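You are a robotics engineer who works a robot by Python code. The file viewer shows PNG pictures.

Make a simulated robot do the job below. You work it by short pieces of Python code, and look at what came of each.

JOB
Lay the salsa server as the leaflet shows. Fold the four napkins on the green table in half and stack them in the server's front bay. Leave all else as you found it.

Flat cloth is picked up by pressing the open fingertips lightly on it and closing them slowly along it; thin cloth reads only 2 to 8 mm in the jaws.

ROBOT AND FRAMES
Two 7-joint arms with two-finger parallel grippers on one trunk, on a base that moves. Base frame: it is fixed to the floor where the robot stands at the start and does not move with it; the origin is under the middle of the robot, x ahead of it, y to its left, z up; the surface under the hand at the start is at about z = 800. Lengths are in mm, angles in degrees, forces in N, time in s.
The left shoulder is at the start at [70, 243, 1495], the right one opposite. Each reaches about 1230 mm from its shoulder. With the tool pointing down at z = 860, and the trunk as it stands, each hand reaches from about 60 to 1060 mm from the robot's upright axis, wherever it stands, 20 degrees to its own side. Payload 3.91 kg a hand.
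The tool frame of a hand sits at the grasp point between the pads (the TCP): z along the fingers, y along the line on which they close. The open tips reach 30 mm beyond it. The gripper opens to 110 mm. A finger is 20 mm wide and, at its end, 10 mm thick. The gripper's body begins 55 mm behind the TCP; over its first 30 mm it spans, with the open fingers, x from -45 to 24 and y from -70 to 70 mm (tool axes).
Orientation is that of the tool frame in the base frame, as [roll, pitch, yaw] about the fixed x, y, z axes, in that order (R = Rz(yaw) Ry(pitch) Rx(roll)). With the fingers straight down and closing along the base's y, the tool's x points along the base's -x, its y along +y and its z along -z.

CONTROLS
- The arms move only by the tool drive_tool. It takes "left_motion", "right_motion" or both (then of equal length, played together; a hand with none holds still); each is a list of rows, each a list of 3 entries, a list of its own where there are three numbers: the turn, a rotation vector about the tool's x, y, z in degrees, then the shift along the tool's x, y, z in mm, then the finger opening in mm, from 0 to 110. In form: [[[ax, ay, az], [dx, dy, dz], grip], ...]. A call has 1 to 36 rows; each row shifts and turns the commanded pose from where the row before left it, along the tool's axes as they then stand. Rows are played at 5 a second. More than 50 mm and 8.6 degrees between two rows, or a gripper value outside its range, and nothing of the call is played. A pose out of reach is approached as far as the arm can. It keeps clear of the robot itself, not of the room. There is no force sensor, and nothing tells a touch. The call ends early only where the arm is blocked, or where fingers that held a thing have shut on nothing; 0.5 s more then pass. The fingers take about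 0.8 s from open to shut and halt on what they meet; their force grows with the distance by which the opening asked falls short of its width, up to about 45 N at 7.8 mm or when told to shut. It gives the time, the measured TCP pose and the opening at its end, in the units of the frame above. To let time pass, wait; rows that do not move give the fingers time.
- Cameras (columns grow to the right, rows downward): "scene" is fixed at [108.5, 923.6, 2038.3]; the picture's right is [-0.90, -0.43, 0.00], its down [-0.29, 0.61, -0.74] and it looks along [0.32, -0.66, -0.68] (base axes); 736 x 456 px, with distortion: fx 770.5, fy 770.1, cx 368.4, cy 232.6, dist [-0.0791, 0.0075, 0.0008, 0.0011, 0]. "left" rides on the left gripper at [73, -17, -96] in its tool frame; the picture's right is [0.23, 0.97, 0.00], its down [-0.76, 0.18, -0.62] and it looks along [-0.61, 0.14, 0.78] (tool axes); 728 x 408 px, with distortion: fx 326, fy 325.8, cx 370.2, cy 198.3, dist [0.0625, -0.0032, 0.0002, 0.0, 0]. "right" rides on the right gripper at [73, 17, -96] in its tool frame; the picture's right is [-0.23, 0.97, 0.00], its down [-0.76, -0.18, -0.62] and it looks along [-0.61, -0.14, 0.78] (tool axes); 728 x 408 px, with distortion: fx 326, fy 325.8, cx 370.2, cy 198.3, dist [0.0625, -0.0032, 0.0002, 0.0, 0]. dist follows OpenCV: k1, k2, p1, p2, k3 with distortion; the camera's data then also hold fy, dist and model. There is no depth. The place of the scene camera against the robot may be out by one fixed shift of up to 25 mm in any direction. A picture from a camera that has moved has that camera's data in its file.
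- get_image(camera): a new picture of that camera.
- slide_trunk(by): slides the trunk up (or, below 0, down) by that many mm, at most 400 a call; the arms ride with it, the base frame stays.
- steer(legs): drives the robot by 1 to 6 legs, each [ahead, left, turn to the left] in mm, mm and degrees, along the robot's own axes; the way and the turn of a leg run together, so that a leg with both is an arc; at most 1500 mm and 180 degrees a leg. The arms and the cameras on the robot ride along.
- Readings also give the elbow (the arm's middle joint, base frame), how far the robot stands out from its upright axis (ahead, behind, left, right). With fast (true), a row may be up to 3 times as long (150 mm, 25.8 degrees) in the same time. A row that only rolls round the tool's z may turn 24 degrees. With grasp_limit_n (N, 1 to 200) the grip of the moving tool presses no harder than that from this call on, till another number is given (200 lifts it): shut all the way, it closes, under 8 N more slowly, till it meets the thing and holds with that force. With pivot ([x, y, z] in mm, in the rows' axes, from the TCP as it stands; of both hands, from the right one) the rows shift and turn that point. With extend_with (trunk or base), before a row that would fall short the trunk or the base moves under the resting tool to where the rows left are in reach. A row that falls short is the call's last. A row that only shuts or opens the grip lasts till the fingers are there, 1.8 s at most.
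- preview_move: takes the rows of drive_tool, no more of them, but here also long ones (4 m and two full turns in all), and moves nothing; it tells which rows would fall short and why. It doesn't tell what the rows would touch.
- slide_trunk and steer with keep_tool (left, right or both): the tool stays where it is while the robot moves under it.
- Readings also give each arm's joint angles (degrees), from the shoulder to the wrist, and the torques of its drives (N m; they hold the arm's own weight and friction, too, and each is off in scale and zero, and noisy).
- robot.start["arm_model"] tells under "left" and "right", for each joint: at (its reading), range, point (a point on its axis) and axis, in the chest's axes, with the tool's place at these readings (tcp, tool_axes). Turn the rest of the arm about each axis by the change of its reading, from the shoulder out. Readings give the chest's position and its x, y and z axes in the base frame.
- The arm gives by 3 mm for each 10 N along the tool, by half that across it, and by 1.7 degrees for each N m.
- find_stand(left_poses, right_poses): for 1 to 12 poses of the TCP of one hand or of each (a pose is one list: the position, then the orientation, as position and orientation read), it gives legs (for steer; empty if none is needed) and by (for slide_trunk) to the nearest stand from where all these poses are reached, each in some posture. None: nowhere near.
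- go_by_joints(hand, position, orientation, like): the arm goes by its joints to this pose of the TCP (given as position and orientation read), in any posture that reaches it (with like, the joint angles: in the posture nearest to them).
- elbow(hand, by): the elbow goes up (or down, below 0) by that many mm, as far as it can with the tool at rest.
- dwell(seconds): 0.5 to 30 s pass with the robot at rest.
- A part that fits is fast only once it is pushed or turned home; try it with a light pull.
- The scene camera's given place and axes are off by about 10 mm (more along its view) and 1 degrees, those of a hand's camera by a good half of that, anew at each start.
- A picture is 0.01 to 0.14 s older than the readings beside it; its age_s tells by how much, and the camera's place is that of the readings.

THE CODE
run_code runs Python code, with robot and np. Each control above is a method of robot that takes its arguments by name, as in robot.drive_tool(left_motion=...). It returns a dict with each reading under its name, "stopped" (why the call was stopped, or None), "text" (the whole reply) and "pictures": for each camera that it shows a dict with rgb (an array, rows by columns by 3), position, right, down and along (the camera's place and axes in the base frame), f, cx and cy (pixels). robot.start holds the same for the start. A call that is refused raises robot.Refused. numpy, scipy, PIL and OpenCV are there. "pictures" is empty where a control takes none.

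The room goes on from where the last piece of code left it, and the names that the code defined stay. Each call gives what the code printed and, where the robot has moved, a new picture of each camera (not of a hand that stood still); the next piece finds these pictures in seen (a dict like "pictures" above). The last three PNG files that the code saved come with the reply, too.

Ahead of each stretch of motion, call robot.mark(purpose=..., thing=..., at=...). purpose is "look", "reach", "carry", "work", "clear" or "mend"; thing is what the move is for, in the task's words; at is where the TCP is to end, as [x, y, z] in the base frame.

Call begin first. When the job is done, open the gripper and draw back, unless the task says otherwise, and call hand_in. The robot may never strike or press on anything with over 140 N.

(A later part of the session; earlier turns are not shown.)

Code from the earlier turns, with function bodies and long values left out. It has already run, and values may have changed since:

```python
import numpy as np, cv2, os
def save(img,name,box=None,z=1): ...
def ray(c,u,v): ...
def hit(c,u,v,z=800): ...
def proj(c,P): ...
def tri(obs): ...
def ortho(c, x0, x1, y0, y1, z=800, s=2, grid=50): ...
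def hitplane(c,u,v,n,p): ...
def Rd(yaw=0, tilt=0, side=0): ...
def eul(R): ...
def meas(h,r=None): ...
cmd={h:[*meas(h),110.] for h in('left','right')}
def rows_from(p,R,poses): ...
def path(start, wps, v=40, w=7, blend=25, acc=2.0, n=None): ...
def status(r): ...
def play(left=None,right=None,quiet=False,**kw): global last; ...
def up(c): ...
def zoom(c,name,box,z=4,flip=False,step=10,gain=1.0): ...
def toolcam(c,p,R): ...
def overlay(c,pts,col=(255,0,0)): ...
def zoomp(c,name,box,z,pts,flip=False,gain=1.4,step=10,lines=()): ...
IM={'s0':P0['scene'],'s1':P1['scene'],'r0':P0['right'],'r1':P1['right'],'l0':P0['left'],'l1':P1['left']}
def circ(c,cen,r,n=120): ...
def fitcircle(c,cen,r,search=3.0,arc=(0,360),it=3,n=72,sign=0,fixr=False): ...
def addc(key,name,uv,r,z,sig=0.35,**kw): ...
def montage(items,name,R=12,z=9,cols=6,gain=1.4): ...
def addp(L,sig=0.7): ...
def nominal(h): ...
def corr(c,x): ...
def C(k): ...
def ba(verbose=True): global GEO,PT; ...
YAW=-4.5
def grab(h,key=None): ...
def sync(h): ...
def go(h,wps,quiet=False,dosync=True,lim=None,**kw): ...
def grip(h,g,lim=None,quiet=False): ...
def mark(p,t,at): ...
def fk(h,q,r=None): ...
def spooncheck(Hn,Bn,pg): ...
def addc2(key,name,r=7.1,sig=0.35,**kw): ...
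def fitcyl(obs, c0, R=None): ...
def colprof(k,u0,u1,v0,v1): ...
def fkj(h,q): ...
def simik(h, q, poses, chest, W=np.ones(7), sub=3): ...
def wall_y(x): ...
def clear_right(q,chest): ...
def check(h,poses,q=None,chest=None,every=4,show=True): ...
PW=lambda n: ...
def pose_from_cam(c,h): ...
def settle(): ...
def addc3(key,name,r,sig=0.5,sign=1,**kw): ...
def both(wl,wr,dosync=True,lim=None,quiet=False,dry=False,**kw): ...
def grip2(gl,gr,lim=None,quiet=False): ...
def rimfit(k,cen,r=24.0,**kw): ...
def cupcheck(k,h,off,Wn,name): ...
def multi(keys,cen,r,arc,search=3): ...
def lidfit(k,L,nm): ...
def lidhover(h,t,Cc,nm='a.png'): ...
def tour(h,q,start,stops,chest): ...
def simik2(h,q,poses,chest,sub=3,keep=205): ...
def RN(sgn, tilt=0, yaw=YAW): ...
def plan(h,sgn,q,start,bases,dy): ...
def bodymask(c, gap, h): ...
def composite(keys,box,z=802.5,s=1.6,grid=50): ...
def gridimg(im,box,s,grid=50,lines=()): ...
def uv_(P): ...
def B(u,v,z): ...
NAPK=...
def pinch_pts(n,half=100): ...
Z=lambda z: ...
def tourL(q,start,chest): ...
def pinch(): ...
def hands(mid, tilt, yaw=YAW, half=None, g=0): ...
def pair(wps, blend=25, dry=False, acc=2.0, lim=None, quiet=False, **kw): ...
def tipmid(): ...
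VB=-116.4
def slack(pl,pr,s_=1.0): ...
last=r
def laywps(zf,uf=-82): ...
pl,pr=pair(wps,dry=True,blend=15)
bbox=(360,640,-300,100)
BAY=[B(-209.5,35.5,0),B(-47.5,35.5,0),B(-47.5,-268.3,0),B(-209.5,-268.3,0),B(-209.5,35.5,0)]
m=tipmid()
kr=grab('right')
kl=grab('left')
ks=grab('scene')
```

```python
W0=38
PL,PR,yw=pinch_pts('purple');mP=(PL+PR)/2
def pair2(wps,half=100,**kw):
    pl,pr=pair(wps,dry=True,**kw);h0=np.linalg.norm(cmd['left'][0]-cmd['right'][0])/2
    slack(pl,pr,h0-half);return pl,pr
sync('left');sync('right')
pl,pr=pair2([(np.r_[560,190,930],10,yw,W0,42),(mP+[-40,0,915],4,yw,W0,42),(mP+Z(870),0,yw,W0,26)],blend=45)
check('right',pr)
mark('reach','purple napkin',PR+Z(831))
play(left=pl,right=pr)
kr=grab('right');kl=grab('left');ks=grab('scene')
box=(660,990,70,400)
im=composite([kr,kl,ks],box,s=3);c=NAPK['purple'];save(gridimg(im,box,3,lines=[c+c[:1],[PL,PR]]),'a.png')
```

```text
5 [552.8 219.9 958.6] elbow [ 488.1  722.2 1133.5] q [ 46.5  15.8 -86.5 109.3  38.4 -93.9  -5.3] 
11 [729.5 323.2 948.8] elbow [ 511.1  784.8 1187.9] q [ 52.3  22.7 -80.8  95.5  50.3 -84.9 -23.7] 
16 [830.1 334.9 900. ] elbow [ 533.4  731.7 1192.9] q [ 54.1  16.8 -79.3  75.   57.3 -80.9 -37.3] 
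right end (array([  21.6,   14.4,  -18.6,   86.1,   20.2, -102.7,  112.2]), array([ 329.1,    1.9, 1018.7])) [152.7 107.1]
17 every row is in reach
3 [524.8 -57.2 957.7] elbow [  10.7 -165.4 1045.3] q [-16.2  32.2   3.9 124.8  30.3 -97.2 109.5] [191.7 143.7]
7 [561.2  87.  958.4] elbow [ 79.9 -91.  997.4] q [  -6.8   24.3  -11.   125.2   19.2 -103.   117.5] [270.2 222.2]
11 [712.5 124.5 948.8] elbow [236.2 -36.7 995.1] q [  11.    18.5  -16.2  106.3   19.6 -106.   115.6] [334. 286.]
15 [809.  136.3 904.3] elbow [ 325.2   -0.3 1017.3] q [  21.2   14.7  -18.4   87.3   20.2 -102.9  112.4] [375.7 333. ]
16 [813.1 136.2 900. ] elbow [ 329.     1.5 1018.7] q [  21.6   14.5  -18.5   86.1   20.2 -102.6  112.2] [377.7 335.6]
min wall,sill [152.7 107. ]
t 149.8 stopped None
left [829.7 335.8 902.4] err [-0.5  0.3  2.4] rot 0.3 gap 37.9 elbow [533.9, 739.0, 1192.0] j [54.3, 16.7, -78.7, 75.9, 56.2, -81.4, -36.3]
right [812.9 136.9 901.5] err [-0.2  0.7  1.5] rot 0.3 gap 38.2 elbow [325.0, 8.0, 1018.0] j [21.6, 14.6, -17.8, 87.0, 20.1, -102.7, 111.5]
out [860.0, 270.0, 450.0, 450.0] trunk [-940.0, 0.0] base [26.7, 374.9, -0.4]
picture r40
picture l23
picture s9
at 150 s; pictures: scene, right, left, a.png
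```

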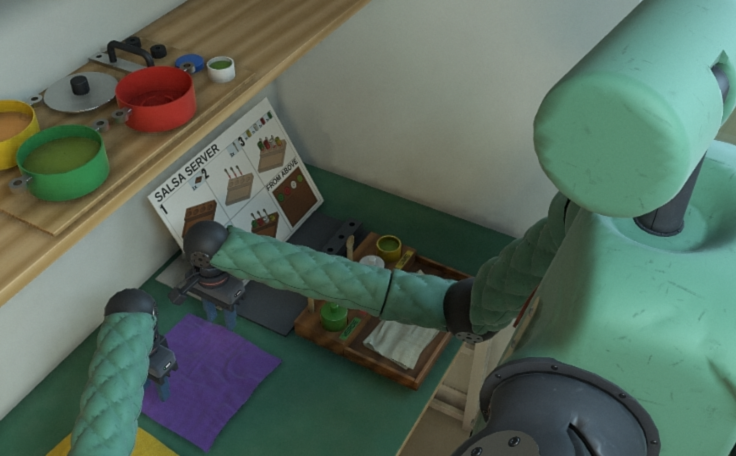

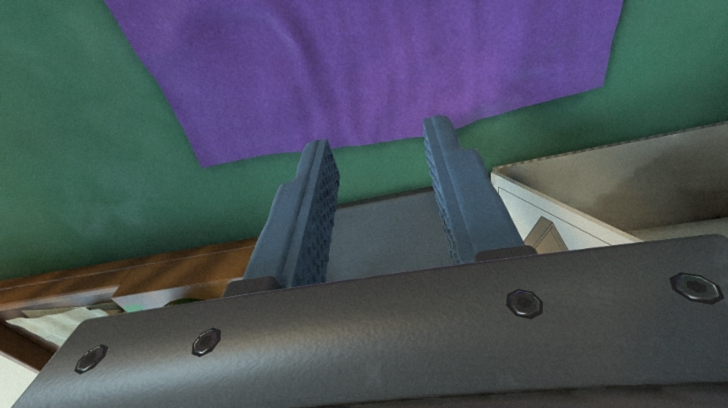

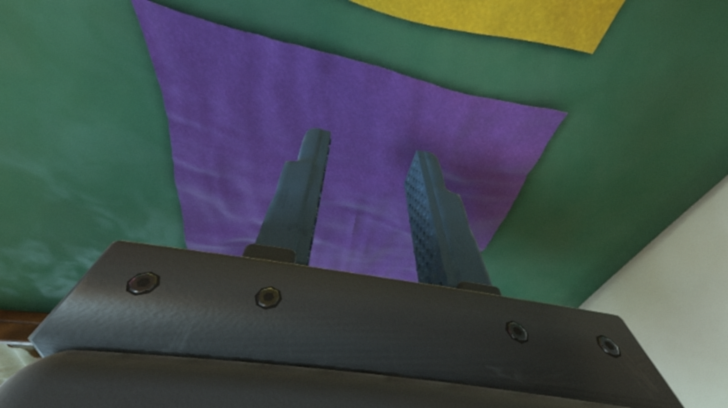

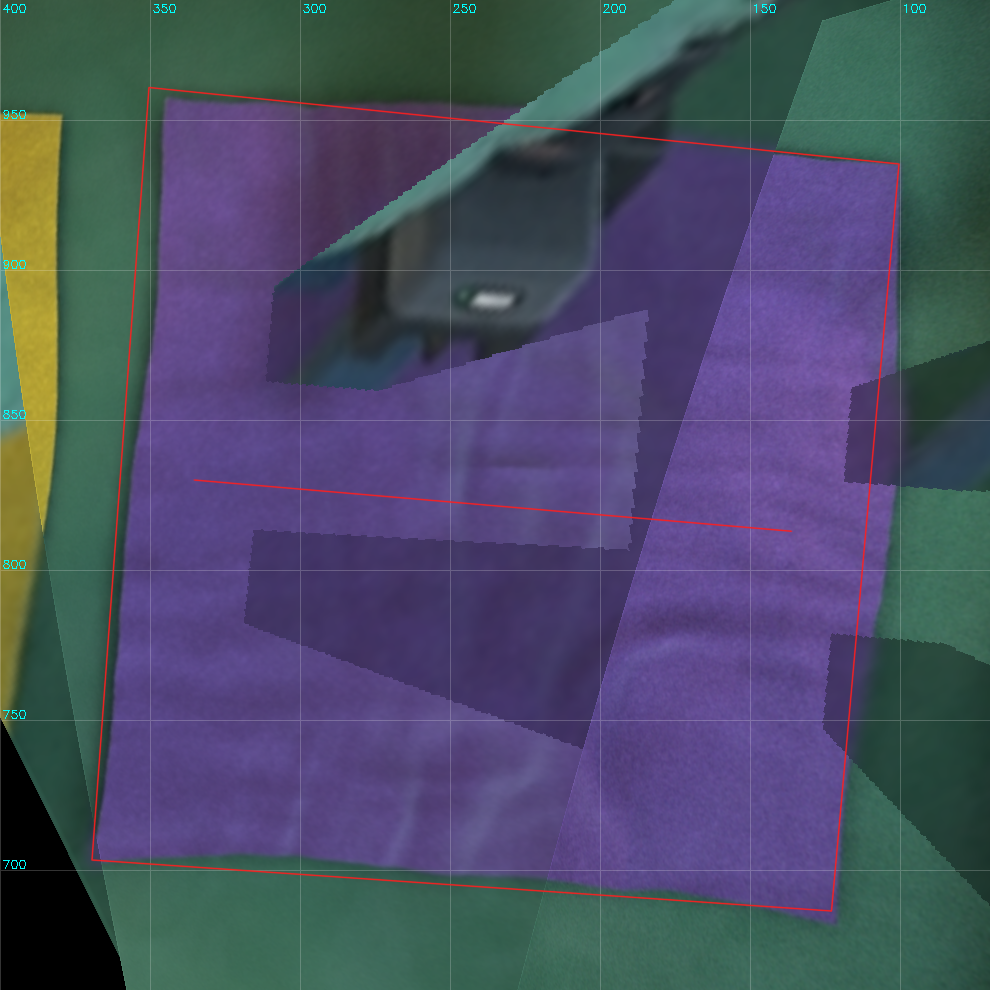

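```python
PL=PL+[0,-4,0];PR=PR+[0,-4,0];RP=RN(1,0,yw)
def press(PL,PR,RP,z=829):
    t0=(np.array(last['left_joint torques']),np.array(last['right_joint torques']))
    both([(PL+Z(z+12),RP,W0,24),(PL+Z(z),RP,W0,6)],[(PR+Z(z+12),RP,W0,24),(PR+Z(z),RP,W0,6)],blend=3)
    print(np.array(last['left_joint torques'])-t0[0],np.array(last['right_joint torques'])-t0[1])
def pinch():
    gs=list(range(W0-6,9,-6))+[0,0]
    return play(left=[(cmd['left'][0],cmd['left'][1],g) for g in gs],right=[(cmd['right'][0],cmd['right'][1],g) for g in gs],grasp_limit_n=25)
press(PL,PR,RP)
ok=all(meas(h)[0][2]-cmd[h][0][2]>0.9 for h in('left','right'));print('contact',ok)
if ok:
    mark('work','purple napkin',PR+Z(831));pinch()
    kr=grab('right');kl=grab('left');ks=grab('scene')
    im=composite([kr,kl,ks],box,s=3);save(gridimg(im,box,3,lines=[c+c[:1],[PL,PR]]),'a.png')
    zoom(IM[kr],'b.png',(300,0,460,230),4,True,gain=1.4);zoom(IM[kl],'c.png',(290,80,450,270),5,True,gain=1.4)
```

```text
t 151.3 stopped None
left [830.3 331.5 831. ] err [ 0.1 -0.   2. ] rot 0.2 gap 37.9 elbow [522.0, 709.0, 1166.0] j [51.3, 13.6, -79.7, 67.8, 54.2, -76.1, -39.5]
right [813.  132.8 831.2] err [-0.1  0.6  2.2] rot 0.3 gap 37.9 elbow [318.0, 13.0, 1014.0] j [20.7, 14.1, -18.8, 80.0, 19.3, -95.0, 110.1]
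out [860.0, 270.0, 420.0, 450.0] trunk [-940.0, 0.0] base [26.7, 375.0, -0.4]
[-3.4 -0.9 -2.6 -1.6 -0.1  0.3 -0. ] [-2.  -0.1 -0.9 -2.5 -0.1 -0.3 -0.1]
contact True
t 154.6 stopped None
left [830.5 331.  830.9] err [ 0.3 -0.5  1.9] rot 0.5 gap 1.9 elbow [522.0, 709.0, 1166.0] j [51.4, 13.5, -79.8, 67.8, 53.9, -76.1, -39.3]
right [813.3 132.9 831.2] err [0.2 0.7 2.2] rot 0.3 gap 1.9 elbow [318.0, 13.0, 1014.0] j [20.8, 14.1, -18.8, 79.9, 19.3, -95.1, 109.9]
out [860.0, 270.0, 420.0, 450.0] trunk [-940.0, 0.0] base [26.7, 374.9, -0.4]
picture r41
picture l24
picture s10
at 155 s; pictures: scene, right, left, a.png, b.png, c.png
```

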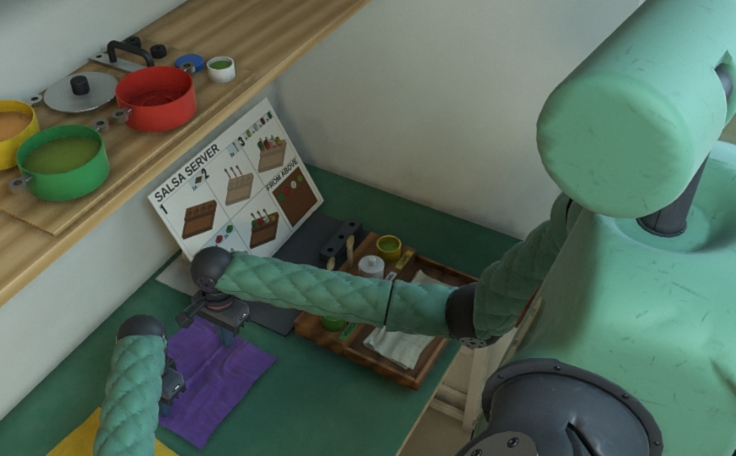

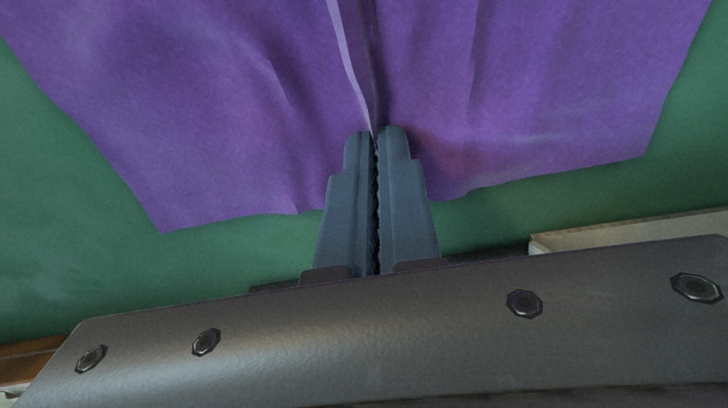

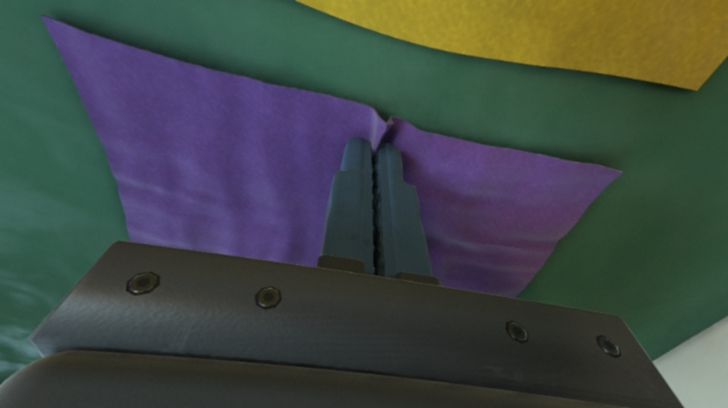

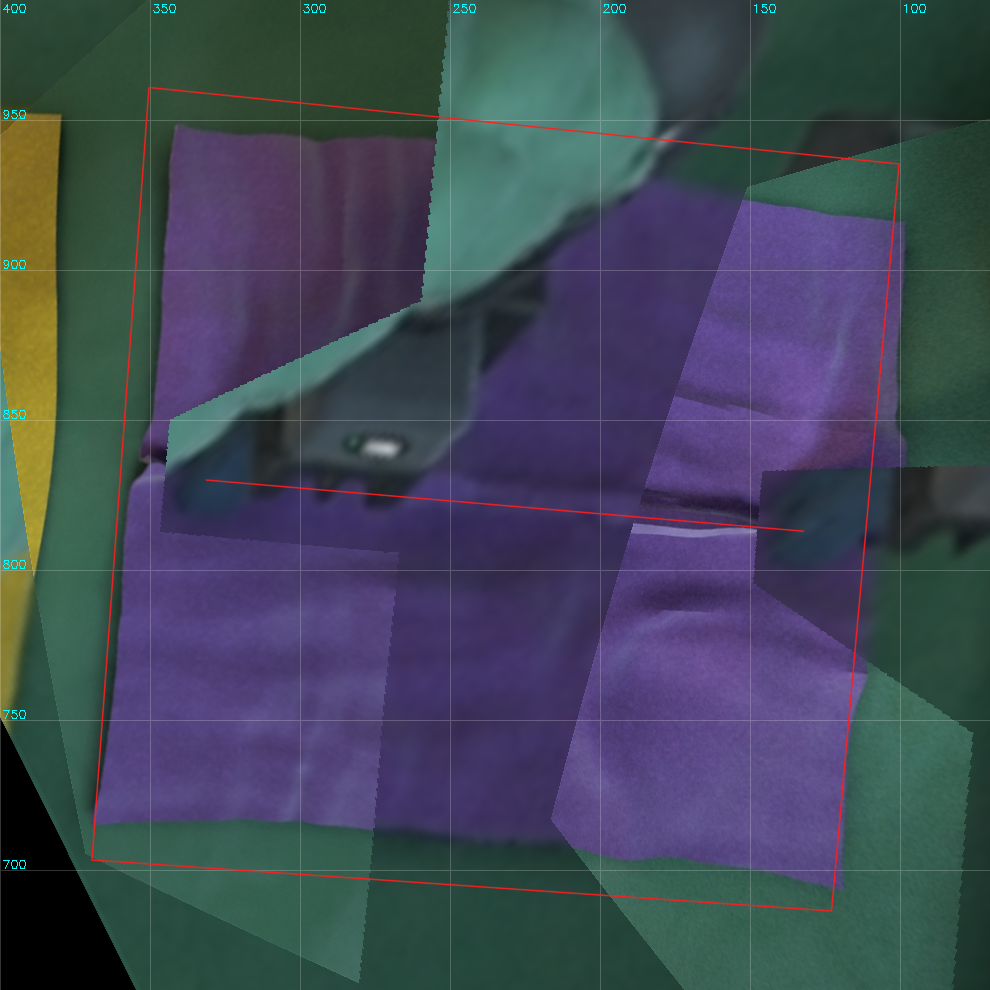

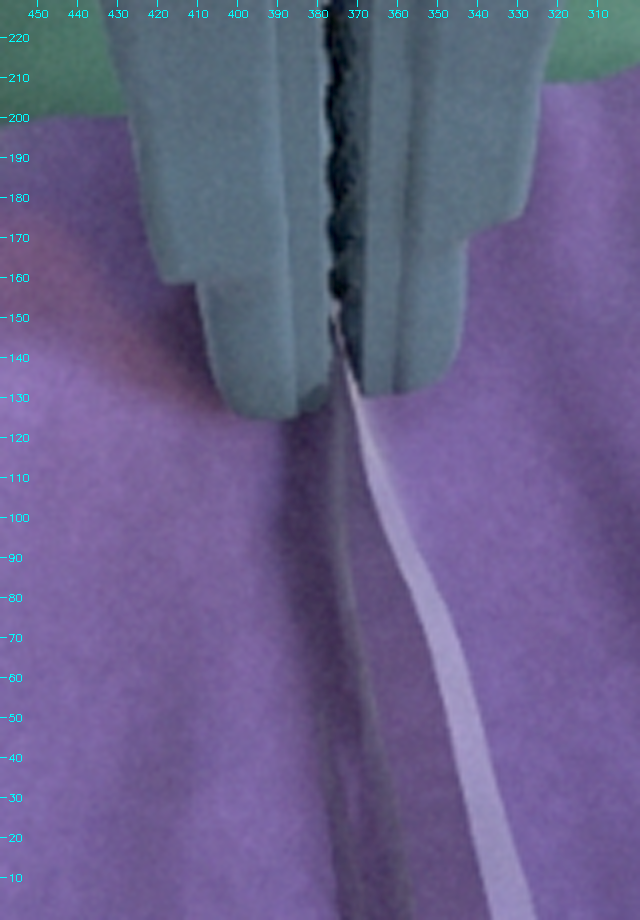

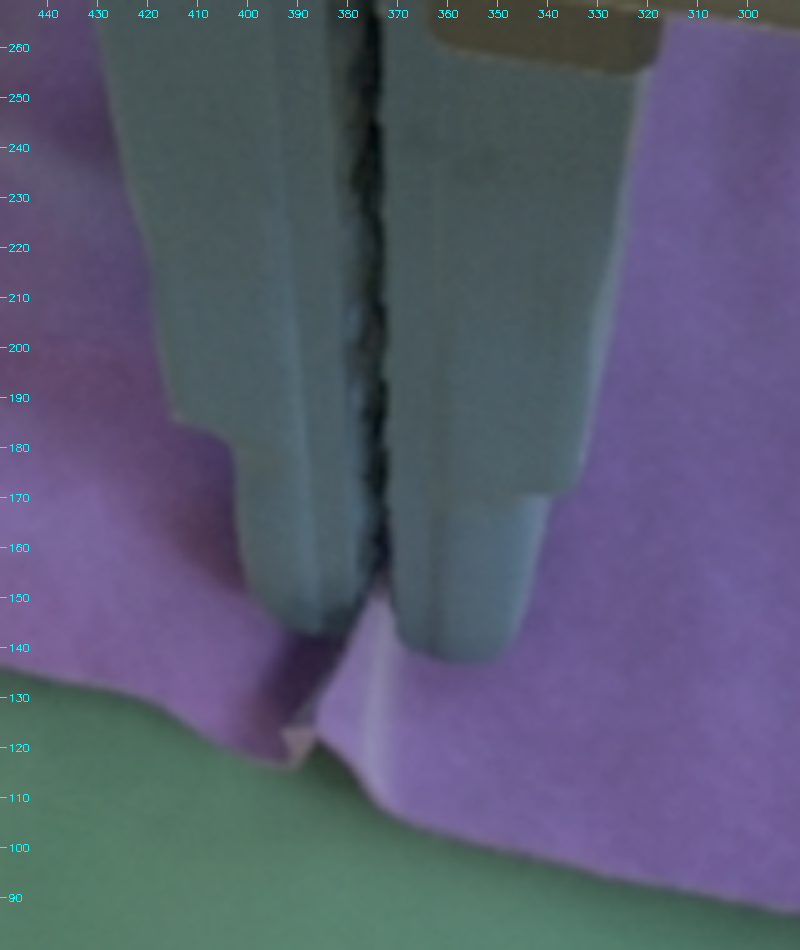

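```python
def laywps(zf,uf=-80,L=118):
    return [(B(-252,VB,811+L),10,YAW,0,18),(B(-190,VB,795+L),5,YAW,0,20),(B(-130,VB,zf+54),0,YAW,0,18),(B(-98,VB,zf+14),0,YAW,0,14),(B(uf,VB,zf),0,YAW,0,8)]
m=tipmid()
wps=[(np.r_[m[:2],880],5,yw,0,20),(np.r_[m[:2]+[-25,5],962],14,yw,0,28),(np.r_[490,190,962],18,yw,0,38),(B(-245,VB+10,958),14,YAW,0,36)]+laywps(824,-78)
pl,pr=pair(wps,dry=True,blend=40);slack(pl,pr);print(len(pl))
check('right',pr,every=4)
print(np.array([uv_((a[0]+b[0])/2+30*a[1][:,2]) for a,b in zip(pl,pr)]))
```

```text
5 [818.1 333.5 935. ] elbow [ 531.8  762.3 1195.8] q [ 53.9  19.5 -79.2  84.   50.2 -80.4 -31.1] 
11 [652.1 315.1 990.9] elbow [ 498.7  811.3 1178.7] q [ 50.4  25.  -83.  110.7  37.8 -89.  -12.5] 
17 [464.8 235.3 989.8] elbow [ 468.5  731.8 1110.8] q [  43.2   16.2  -90.6  121.2   26.8 -101.8    2.6] 
23 [378.   40.1 986.4] elbow [ 436.7  521.6 1077.7] q [  38.4   -6.2  -93.2  105.1   26.  -106.8    7.7] 
29 [438.7   8.7 936.9] elbow [ 433.7  507.5 1078.8] q [ 37.9  -7.7 -87.9  92.5  34.2 -99.2  -0.6] 
35 [515.7   2.7 878.6] elbow [ 441.3  498.6 1087.4] q [ 38.9  -8.7 -85.   79.5  38.3 -91.6  -9.5] 
40 [543.9   0.4 854. ] elbow [ 443.4  490.5 1091.5] q [ 39.3  -9.5 -84.7  74.1  38.6 -88.3 -12.5] 
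right end (array([-17.4,  45.1,   1.9, 104.8,  43.5, -84.9, 103.6]), array([  27.7, -252.1, 1119.4])) [86.9 74.8]
41 every row is in reach
41
3 [811.1 133.4 888.9] elbow [ 313.9    0.1 1012.5] q [ 19.3  15.3 -18.1  87.9  18.9 -98.6 111.9] [375.4 331. ]
7 [776.4 137.1 982.2] elbow [ 280.5  -22.3 1005.8] q [  15.6   17.7  -17.   104.    16.7 -100.9  115. ] [351.  303.6]
11 [635.2 116.8 990.9] elbow [149.9 -66.2 992.2] q [   0.8   22.4  -13.9  122.3   16.3 -101.7  117.9] [299.2 251.2]
15 [487.2  90.5 990.5] elbow [  -8.6 -111.  1023.4] q [-18.1  27.3  -8.9 137.1  14.8 -96.3 120.1] [244.9 196.9]
19 [419.3 -28.6 989. ] elbow [-112.2 -180.4 1107.8] q [-34.3  34.6   8.5 138.8  27.1 -86.6 115. ] [169.3 129.8]
23 [ 362.3 -158.3  986.4] elbow [-189.4 -209.1 1192.2] q [-49.   37.2  27.2 134.1  40.8 -77.2 104.1] [135.9 142. ]
27 [ 385.8 -186.7  949.7] elbow [-141.3 -240.6 1186.4] q [-43.8  41.9  23.  126.5  43.9 -80.9 104.1] [107.3 117.3]
31 [ 455.6 -192.2  919.4] elbow [ -50.5 -266.  1160.2] q [-30.8  46.4  12.7 117.6  45.6 -86.  106.2] [87.4 84.7]
35 [ 500.1 -195.7  878.6] elbow [  -0.2 -260.6 1135.3] q [-22.2  46.1   5.4 109.7  44.6 -85.8 105. ] [95.8 75.1]
39 [ 526.7 -197.8  855.1] elbow [  26.2 -252.4 1120. ] q [-17.7  45.1   2.  105.1  43.5 -84.9 103.8] [105.6  75.3]
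40 [ 528.3 -198.   854. ] elbow [  27.9 -252.  1119.2] q [-17.4  45.    1.9 104.9  43.4 -84.9 103.7] [106.2  75.4]
min wall,sill [87.  74.8]
[[ 180.7  236.1  804. ]
 [ 180.7  236.1  818.9]
 [ 180.7  236.1  838.9]
 [ 180.5  236.1  859. ]
 [ 178.   236.4  881. ]
 [ 172.6  237.1  905.3]
 [ 164.7  238.   931.7]
 [ 150.8  237.1  953. ]
 [ 123.2  231.6  961.8]
 [  86.6  223.   962. ]
 [  49.6  214.4  962. ]
 [  12.7  205.7  962. ]
 [ -24.2  197.1  962. ]
 [ -61.1  188.4  962. ]
 [ -98.   179.8  962. ]
 [-131.7  167.9  961.9]
 [-154.1  144.4  961.6]
 [-167.   111.5  961.2]
 [-179.1   77.6  960.7]
 [-191.2   43.8  960.2]
 [-203.3   10.   959.7]
 [-215.4  -23.8  959.2]
 [-227.5  -57.6  958.7]
 [-239.2  -89.9  957.4]
 [-247.  -108.8  948.3]
 [-248.1 -114.5  933.8]
 [-236.4 -116.4  925. ]
 [-217.1 -116.4  920. ]
 [-198.7 -116.4  914.1]
 [-181.4 -116.4  907. ]
 [-165.2 -116.4  898.6]
 [-150.  -116.4  889.4]
 [-136.5 -116.4  879.8]
 [-124.8 -116.4  869.7]
 [-114.9 -116.4  859.1]
 [-106.3 -116.4  848.6]
 [ -98.4 -116.4  840. ]
 [ -91.1 -116.4  833.4]
 [ -84.5 -116.4  828.6]
 [ -79.6 -116.4  825.1]
 [ -78.  -116.4  824. ]]
at 155 s; pictures: scene
```

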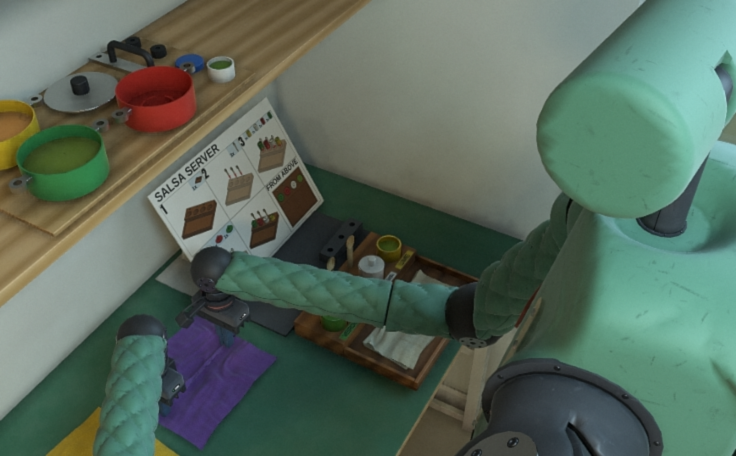

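```python
def carry_and_lay(name,wps,zf,uf,L=118):
    pl,pr=pair(wps+[(B(-243,VB+8,956),14,YAW,0,36),(B(-252,VB,811+L),10,YAW,0,18)],dry=True,blend=40);slack(pl,pr)
    mark('carry',name+' napkin',B(uf,VB-100,zf+30))
    r=play(left=pl,right=pr)
    if r['stopped'] or min(r['left_finger_gap'],r['right_finger_gap'])<1: return False
    global kh
    kh=(grab('right'),grab('left'))
    r=pair(laywps(zf,uf,L)[1:],blend=15)
    return not r['stopped']
print(carry_and_lay('purple',wps[:3],824,-78))
def baylook(z,nm='a.png'):
    global kr,kl,ks
    kr=grab('right');kl=grab('left');ks=grab('scene')
    save(gridimg(composite([kr,kl,ks],bbox,z=z,s=3),bbox,3,lines=[BAY]),nm)
baylook(817)
save(np.hstack([IM[kh[0]]['rgb'],IM[kh[1]]['rgb']]),'b.png')
```

```text
5 [819.6 333.2 930.3] elbow [ 531.9  759.4 1194.5] q [ 53.8  19.1 -79.2  83.2  50.6 -80.3 -31.6] 
11 [666.3 317.2 990.9] elbow [ 501.6  810.9 1182.1] q [ 50.9  24.9 -82.5 109.2  38.6 -88.3 -13.7] 
17 [473.3 253.5 989.8] elbow [ 467.9  752.  1116.9] q [  43.5   18.4  -90.3  122.2   26.9 -100.8    1.9] 
23 [390.3  62.3 985.9] elbow [ 443.9  545.3 1078.9] q [  39.1   -3.6  -92.8  107.2   26.1 -106.5    7.2] 
27 [365.3  14.5 958.5] elbow [ 417.9  502.1 1068.2] q [  36.2   -8.3  -93.   100.    27.8 -104.1    6.7] 
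right end (array([-49.7,  38.3,  27.2, 129.9,  42.9, -77.4, 101.8]), array([-188. , -217.4, 1200.3])) [127.7 125.7]
28 every row is in reach
t 160.7 stopped None
left [365.   12.3 955.9] err [-0.2 -1.2 -2.6] rot 0.3 gap 1.9 elbow [418.0, 507.0, 1070.0] j [37.1, -7.8, -92.9, 99.7, 27.7, -103.2, 6.4]
right [ 349.5 -184.9  957.2] err [-0.1 -1.  -1.3] rot 0.4 gap 1.9 elbow [-186.0, -209.0, 1186.0] j [-47.2, 37.6, 26.3, 129.7, 41.8, -78.5, 101.3]
out [480.0, 290.0, 310.0, 680.0] trunk [-940.0, 0.0] base [26.7, 374.9, -0.4]
picture r42
picture l25
t 164.6 stopped None
left [544.5  -1.4 852.1] err [ 0.7 -0.8 -1.9] rot 0.3 gap 1.9 elbow [443.0, 494.0, 1094.0] j [40.3, -9.3, -84.7, 73.8, 38.7, -87.7, -12.8]
right [ 528.1 -198.2  852.8] err [-0.2 -0.2 -1.2] rot 0.2 gap 1.9 elbow [26.0, -240.0, 1108.0] j [-15.9, 43.6, 2.2, 104.7, 42.1, -85.9, 102.8]
out [570.0, 270.0, 310.0, 710.0] trunk [-940.0, 0.0] base [26.7, 374.9, -0.4]
True
picture r43
picture l26
picture s11
at 165 s; pictures: scene, right, left, a.png, b.png
```

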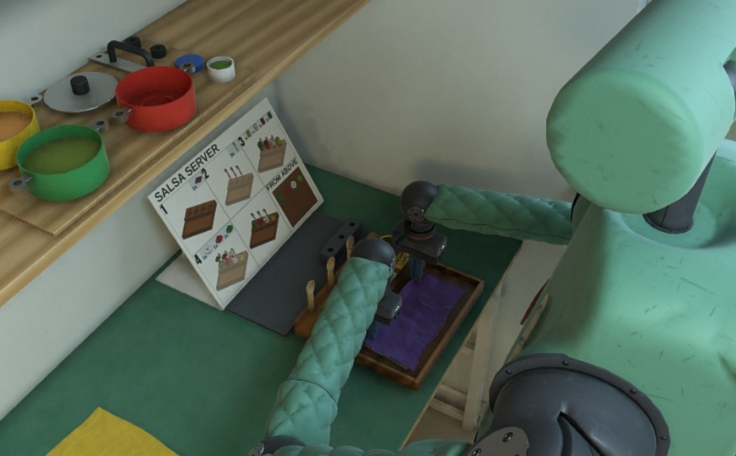

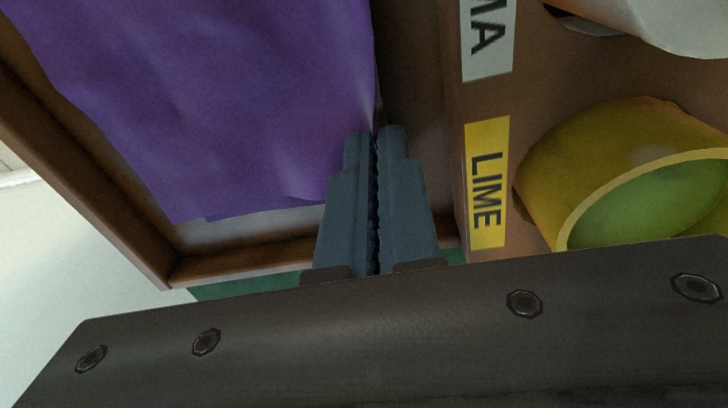

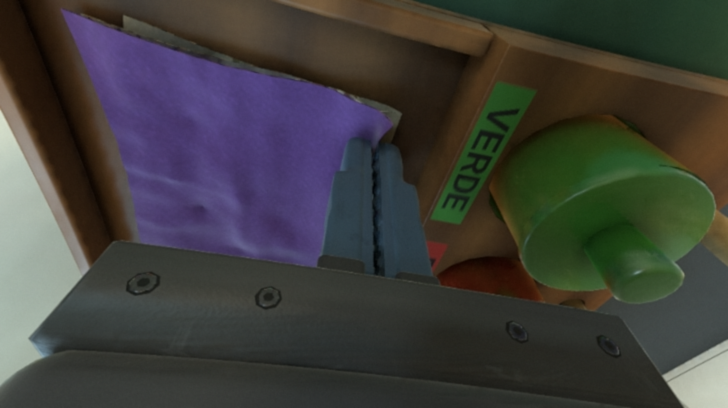

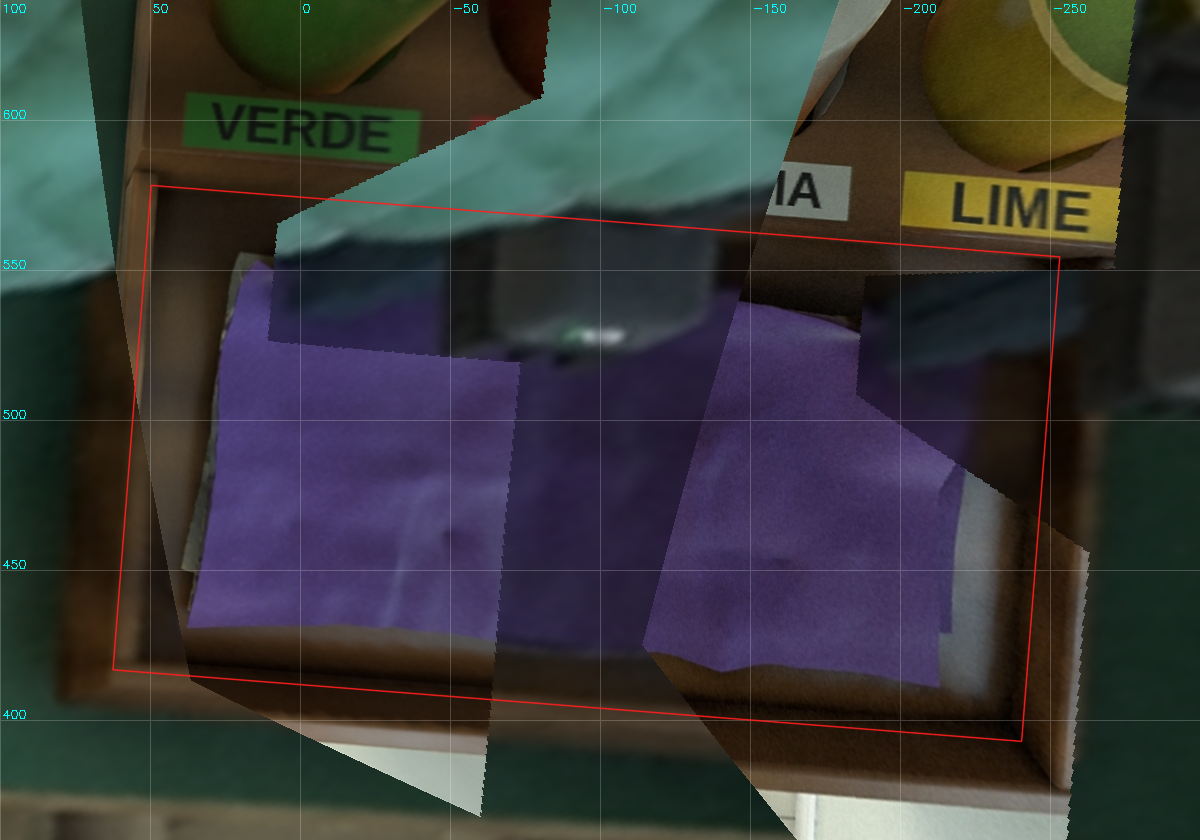

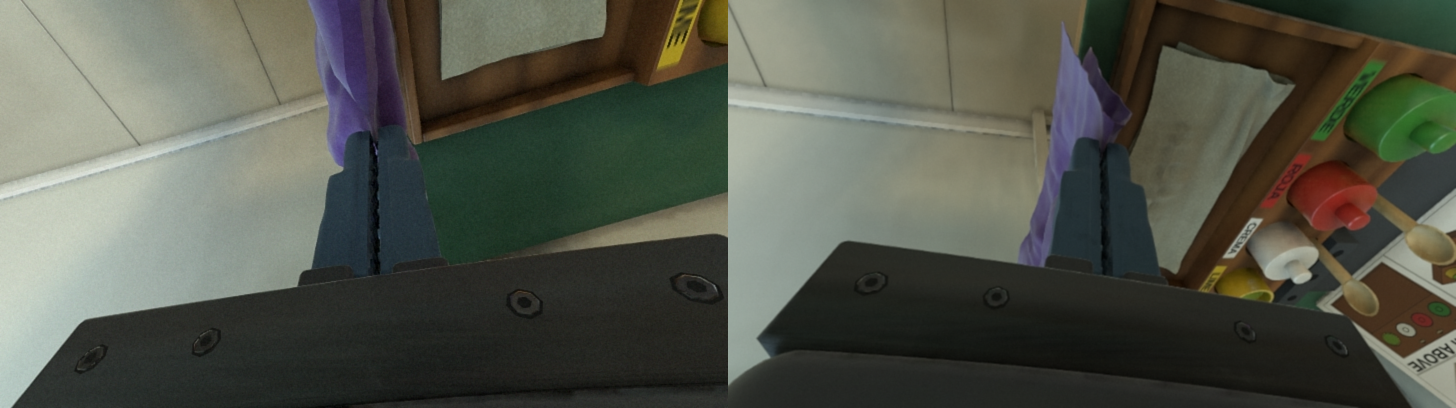

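```python
def simcycle(q,mid,tilt,steps,chest,h='right',show=True):
    sg=-1 if h=='right' else 1
    cur=[mid,RN(1,tilt),0]
    for nm,wps in steps:
        ps=path(cur,[(w[0],RN(1,w[1],w[2]),0,w[4]) for w in wps],blend=40);cur=list(ps[-1])
        pp=[(m+sg*99*R[:,0]-30*R[:,2],R,0) for m,R,g in ps]
        o=simik2(h,q,pp,chest);q=o[-1][0]
        dmin=min(np.hypot(*(x[1]-chest)[:2]) for x in o)
        print(f'{nm:10s}','elbow',o[-1][1].round(),'q',q.round(),'trunk dist',round(dmin),'pitch',round(min(x[0][5] for x in o)),np.min([clear_right(x[0],chest) for x in o],0) if h=='right' else '')
    return q
def cyc(n,zf):
    a,b,y_=pinch_pts(n);m_=(a+b)/2
    to=[(B(-80,VB,zf+35),0,YAW,0,14),(B(-92,VB+25,zf+105),8,YAW,0,28)]+([(np.r_[570,190,925],10,YAW,0,42)] if n=='yellow' else [])+[(m_+[-15,-40,905],5,YAW,0,42),(m_+Z(870),0,YAW,0,26),(m_+Z(800),0,YAW,0,20)]
    back=[(m_+Z(880),5,YAW,0,20),(m_+[-15,-15,962],14,YAW,0,28)]+([(np.r_[520,200,962],18,YAW,0,38)])+[(B(-243,VB+8,956),14,YAW,0,36),(B(-252,VB,929),10,YAW,0,18)]
    return [(n,to),('front',back),('lay',laywps(zf+6,-78)[1:])]
for dy in(0,60):
    ch=np.array(last['chest position'])+[0,dy,0];print('base +',dy)
    simcycle(last['right_joint angles'],tipmid(),0,cyc('pink',824)+cyc('yellow',830),ch)
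simcycle(last['left_joint angles'],tipmid(),0,cyc('pink',824)+cyc('yellow',830),np.array(last['chest position']),'left')
```

```text
base + 0
pink       elbow [171. 102. 957.] q [   4.    5.  -41.  102.    7. -102.  137.] trunk dist 297 pitch -110 [95.6 68.8]
front      elbow [-157. -305. 1286.] q [-57.  51.  24. 130.  44. -68. 114.] trunk dist 298 pitch -111 [41.6 75.4]
lay        elbow [  54. -321. 1188.] q [-16.  56.  -9. 106.  50. -77. 113.] trunk dist 689 pitch -77 [ 6.1 79.3]
yellow     elbow [ 414.  126. 1052.] q [ 32.   2. -42.  67.  23. -91. 132.] trunk dist 447 pitch -102 [11.7 62.7]
front      elbow [ -69. -384. 1408.] q [-73.  68.  28. 130.  44. -54. 131.] trunk dist 448 pitch -102 [-40.2  64.3]
lay        elbow [ 338. -363. 1496.] q [-81. 114.  20. 106.  69. -31. 145.] trunk dist 761 pitch -54 [-54.2 172.2]
base + 60
pink       elbow [159. 117. 960.] q [   3.   10.  -38.  105.   10. -102.  135.] trunk dist 334 pitch -110 [138.8 115.4]
front      elbow [-169. -239. 1288.] q [-58.  49.  30. 125.  50. -67. 106.] trunk dist 334 pitch -110 [107.4 123.4]
lay        elbow [  50. -274. 1209.] q [-18.  58.  -5. 101.  54. -74. 107.] trunk dist 700 pitch -74 [ 59.5 116.9]
yellow     elbow [ 404.  140. 1048.] q [ 31.   7. -41.  71.  25. -91. 130.] trunk dist 466 pitch -100 [ 59.8 108.6]
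front      elbow [-104. -310. 1403.] q [-74.  64.  33. 125.  51. -53. 119.] trunk dist 467 pitch -100 [ 25.8 109.1]
lay        elbow [ 305. -318. 1496.] q [-80. 111.  20. 102.  77. -30. 132.] trunk dist 753 pitch -54 [  6.  181.1]
pink       elbow [ 317. 1023. 1219.] q [ 37.  54. -81. 110.  48. -70. -33.] trunk dist 423 pitch -98 
front      elbow [ 388.  502. 1048.] q [  33.   -8.  -90.  101.   24. -106.    3.] trunk dist 375 pitch -108 
lay        elbow [ 422.  486. 1076.] q [ 37.  -9. -81.  75.  35. -91. -15.] trunk dist 376 pitch -106 
yellow     elbow [ 442.  882. 1175.] q [ 45.  34. -69.  74.  56. -75. -57.] trunk dist 403 pitch -100 
front      elbow [ 364.  501. 1034.] q [  29.   -8.  -87.  101.   20. -107.   -1.] trunk dist 352 pitch -109 
lay        elbow [ 406.  483. 1065.] q [ 34. -10. -77.  76.  32. -93. -17.] trunk dist 353 pitch -107
at 165 s; pictures: none, as the robot has not moved
```

```python
import inspect
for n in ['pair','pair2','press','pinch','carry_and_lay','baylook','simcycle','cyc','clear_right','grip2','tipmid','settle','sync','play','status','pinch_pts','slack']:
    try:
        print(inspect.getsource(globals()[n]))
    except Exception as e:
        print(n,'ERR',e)
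status()
```

```text
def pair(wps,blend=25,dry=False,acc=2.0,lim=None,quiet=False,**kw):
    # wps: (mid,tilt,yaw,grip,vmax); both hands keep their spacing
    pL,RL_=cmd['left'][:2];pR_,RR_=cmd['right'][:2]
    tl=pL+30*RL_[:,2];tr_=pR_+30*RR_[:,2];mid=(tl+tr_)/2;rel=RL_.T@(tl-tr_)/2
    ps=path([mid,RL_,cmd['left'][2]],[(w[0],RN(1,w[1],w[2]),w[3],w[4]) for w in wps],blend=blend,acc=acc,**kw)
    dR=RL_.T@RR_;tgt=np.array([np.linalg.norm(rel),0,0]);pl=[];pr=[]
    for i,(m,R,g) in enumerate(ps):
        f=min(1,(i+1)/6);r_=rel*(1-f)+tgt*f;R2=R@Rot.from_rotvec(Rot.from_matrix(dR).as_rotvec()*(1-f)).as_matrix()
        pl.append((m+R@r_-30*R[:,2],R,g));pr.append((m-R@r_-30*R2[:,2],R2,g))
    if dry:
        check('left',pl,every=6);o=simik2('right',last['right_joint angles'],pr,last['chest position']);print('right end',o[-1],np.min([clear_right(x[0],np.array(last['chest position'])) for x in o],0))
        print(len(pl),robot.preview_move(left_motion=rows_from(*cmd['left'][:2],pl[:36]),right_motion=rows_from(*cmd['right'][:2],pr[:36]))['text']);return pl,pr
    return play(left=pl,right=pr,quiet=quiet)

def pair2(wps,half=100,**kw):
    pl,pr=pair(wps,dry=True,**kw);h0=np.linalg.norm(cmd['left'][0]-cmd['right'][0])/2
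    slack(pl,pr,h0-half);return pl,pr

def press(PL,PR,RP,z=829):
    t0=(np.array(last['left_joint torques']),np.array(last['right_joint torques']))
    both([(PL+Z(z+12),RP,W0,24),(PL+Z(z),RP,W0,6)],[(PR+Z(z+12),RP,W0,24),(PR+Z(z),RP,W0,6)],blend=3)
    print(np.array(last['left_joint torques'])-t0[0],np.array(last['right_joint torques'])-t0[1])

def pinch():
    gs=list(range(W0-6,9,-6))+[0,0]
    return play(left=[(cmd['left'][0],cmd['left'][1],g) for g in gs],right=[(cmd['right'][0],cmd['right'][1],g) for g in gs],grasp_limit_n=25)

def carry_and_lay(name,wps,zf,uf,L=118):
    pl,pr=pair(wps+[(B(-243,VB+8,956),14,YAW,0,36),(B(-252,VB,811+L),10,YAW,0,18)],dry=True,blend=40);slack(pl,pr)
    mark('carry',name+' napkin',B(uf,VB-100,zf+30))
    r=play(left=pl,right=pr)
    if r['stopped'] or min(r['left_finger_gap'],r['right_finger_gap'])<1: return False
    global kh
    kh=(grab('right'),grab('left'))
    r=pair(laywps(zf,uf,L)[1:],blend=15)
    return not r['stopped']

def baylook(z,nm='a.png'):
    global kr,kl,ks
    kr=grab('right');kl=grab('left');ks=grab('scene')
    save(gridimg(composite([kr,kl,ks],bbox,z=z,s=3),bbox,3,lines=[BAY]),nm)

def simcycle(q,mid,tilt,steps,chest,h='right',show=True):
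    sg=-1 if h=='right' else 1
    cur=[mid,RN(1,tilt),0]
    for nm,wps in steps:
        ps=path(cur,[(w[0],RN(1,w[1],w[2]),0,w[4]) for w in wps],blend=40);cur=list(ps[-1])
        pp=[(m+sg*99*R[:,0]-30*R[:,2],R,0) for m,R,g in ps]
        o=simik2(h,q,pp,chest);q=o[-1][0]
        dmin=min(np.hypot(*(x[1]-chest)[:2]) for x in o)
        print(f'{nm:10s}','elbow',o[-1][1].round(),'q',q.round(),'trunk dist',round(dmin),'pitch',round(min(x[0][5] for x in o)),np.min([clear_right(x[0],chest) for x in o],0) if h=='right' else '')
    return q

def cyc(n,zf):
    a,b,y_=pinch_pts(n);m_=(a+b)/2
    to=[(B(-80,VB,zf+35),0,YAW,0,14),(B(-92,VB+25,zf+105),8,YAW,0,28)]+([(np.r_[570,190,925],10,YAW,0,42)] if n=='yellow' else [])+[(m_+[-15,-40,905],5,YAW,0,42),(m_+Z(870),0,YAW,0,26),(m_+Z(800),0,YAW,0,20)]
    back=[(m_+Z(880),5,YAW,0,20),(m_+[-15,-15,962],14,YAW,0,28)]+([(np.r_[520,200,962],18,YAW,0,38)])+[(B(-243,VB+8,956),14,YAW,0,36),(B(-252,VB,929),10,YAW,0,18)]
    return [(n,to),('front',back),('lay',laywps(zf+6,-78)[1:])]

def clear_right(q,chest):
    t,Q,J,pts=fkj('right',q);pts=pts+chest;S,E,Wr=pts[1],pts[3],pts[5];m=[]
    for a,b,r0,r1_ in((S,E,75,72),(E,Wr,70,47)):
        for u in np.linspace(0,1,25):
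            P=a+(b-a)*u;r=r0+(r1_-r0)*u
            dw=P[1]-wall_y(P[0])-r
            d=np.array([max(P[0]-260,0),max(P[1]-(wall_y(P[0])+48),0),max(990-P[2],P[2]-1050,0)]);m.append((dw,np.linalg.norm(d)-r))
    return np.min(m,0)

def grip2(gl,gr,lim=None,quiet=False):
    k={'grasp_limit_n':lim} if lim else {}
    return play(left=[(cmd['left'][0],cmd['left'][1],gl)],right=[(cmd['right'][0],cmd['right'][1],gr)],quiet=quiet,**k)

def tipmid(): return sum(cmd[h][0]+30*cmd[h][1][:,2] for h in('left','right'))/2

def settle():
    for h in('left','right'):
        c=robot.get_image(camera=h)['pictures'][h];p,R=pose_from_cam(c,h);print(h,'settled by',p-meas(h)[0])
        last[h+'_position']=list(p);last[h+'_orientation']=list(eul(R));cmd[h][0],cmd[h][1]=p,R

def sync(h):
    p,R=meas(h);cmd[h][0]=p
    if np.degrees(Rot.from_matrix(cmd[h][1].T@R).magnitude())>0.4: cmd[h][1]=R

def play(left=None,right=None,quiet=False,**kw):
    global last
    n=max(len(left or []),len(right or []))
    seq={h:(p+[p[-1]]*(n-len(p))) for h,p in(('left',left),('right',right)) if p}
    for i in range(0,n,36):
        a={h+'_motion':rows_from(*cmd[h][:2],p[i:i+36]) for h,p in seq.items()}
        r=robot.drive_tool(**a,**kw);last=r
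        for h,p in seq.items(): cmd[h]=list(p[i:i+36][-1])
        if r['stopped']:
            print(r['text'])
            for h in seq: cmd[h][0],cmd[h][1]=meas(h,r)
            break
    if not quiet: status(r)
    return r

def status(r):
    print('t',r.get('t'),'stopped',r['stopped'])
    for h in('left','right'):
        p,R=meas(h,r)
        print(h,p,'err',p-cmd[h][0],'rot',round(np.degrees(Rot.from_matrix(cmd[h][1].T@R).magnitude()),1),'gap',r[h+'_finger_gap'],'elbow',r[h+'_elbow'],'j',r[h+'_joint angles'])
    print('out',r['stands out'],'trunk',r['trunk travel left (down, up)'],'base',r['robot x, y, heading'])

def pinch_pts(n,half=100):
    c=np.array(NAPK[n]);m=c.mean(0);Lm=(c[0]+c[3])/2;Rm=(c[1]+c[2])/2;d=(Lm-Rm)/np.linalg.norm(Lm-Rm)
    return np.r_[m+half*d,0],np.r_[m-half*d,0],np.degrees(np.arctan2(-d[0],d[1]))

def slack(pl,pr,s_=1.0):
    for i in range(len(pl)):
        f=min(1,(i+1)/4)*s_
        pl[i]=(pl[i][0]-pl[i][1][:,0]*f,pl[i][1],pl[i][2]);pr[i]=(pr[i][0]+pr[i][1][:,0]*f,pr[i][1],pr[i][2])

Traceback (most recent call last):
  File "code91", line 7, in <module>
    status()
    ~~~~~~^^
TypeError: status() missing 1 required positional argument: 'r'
at 165 s; pictures: none, as the robot has not moved
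```

```python
status(last)
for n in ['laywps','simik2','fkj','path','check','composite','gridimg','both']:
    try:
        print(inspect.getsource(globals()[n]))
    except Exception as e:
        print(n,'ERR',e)
ks=grab('scene')
from PIL import Image
Image.fromarray(ks['rgb']).resize((1472,912),Image.LANCZOS).save('s.png')
baylook(822)
```

```text
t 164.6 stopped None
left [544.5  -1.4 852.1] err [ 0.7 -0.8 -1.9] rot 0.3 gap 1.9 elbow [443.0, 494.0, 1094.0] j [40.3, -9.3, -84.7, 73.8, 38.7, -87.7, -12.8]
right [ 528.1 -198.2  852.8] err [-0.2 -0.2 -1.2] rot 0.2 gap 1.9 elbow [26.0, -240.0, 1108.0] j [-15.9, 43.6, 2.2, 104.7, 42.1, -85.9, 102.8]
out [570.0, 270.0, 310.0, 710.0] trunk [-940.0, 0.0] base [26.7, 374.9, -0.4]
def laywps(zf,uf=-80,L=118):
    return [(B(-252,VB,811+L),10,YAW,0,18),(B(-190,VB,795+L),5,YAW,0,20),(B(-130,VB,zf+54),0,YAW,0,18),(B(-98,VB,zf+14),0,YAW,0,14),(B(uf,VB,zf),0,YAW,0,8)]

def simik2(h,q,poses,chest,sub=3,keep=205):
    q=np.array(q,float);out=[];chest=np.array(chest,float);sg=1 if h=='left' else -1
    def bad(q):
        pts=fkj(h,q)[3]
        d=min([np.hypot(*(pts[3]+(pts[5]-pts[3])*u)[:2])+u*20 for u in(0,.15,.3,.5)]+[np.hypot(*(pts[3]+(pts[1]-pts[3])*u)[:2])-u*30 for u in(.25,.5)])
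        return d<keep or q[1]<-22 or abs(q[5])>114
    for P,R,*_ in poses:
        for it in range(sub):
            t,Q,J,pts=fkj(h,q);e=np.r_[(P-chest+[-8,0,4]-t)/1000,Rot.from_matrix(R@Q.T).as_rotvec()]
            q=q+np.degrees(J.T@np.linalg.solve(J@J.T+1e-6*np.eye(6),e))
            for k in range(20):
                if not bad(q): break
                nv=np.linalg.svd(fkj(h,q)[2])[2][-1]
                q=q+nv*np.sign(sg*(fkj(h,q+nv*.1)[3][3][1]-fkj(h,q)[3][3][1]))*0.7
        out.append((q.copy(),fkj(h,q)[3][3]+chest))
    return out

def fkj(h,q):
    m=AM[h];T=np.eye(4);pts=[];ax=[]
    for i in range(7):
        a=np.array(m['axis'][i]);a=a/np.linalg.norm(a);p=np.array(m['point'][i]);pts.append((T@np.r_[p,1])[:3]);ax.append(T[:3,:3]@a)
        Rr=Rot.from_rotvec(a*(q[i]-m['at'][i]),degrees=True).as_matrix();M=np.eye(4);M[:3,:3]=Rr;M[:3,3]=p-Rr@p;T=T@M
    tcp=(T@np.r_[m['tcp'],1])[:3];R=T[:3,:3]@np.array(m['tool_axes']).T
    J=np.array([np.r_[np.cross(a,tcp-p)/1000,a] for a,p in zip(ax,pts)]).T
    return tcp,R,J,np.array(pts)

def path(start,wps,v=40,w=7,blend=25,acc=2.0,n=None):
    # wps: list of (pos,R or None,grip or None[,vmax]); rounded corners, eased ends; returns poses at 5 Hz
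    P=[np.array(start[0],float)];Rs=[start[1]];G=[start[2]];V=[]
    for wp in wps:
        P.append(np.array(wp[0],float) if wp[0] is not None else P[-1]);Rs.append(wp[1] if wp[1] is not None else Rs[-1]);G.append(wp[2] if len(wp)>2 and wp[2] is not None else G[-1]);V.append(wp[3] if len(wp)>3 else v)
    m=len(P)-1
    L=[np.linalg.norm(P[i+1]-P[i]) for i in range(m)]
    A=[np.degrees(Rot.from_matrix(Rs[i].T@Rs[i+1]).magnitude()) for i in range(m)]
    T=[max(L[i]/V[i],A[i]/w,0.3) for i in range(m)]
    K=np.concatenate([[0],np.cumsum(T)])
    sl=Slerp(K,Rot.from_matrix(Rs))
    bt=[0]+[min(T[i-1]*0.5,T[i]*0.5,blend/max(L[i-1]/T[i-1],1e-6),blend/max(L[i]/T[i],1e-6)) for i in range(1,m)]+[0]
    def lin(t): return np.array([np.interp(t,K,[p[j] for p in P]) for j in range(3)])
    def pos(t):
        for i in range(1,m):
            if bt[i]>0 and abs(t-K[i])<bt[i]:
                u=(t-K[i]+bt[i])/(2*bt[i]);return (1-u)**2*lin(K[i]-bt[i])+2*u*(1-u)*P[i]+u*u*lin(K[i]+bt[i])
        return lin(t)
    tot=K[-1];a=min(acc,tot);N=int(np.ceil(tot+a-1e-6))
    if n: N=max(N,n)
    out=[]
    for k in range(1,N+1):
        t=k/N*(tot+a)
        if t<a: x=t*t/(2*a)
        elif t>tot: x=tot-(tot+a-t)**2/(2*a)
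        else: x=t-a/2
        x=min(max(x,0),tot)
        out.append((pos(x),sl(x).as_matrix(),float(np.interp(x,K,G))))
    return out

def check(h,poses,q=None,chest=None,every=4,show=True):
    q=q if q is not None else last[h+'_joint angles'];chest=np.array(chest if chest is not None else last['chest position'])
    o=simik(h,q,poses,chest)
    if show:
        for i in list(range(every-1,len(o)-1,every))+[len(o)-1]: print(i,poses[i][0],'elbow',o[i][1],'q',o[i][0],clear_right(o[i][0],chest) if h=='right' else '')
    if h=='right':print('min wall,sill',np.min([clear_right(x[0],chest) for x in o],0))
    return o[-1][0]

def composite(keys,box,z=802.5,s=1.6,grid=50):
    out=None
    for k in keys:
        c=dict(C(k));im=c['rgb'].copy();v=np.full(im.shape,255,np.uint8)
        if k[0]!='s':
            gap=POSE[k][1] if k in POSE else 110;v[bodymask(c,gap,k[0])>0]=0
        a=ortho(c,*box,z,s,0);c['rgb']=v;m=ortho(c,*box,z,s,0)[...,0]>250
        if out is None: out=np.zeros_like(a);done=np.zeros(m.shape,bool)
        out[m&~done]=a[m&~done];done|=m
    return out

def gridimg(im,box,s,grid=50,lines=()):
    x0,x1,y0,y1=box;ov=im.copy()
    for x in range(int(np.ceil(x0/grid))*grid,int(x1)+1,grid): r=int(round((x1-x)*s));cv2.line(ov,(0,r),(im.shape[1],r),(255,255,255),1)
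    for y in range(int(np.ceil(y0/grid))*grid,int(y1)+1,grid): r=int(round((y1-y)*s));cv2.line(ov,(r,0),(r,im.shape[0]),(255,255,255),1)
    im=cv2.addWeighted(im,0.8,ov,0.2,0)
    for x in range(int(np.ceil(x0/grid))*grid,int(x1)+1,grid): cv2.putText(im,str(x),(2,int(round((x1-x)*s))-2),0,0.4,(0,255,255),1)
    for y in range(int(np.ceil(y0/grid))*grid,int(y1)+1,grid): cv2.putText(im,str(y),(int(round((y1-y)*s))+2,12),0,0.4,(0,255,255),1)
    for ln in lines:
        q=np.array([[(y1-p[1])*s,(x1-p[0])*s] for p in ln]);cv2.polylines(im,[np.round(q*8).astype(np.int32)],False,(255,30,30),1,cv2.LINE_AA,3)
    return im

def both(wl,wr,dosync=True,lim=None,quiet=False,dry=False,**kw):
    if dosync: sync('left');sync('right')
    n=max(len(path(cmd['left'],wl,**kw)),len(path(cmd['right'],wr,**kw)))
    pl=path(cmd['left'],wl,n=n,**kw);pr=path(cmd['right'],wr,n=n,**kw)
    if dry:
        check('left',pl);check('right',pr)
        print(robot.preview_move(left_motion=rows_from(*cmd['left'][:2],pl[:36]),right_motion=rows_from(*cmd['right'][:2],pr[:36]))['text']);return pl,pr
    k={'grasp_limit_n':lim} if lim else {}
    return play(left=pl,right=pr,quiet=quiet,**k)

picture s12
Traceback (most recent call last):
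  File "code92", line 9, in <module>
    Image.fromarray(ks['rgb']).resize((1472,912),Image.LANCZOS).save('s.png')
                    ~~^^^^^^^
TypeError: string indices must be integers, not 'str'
at 165 s; pictures: none, as the robot has not moved
```

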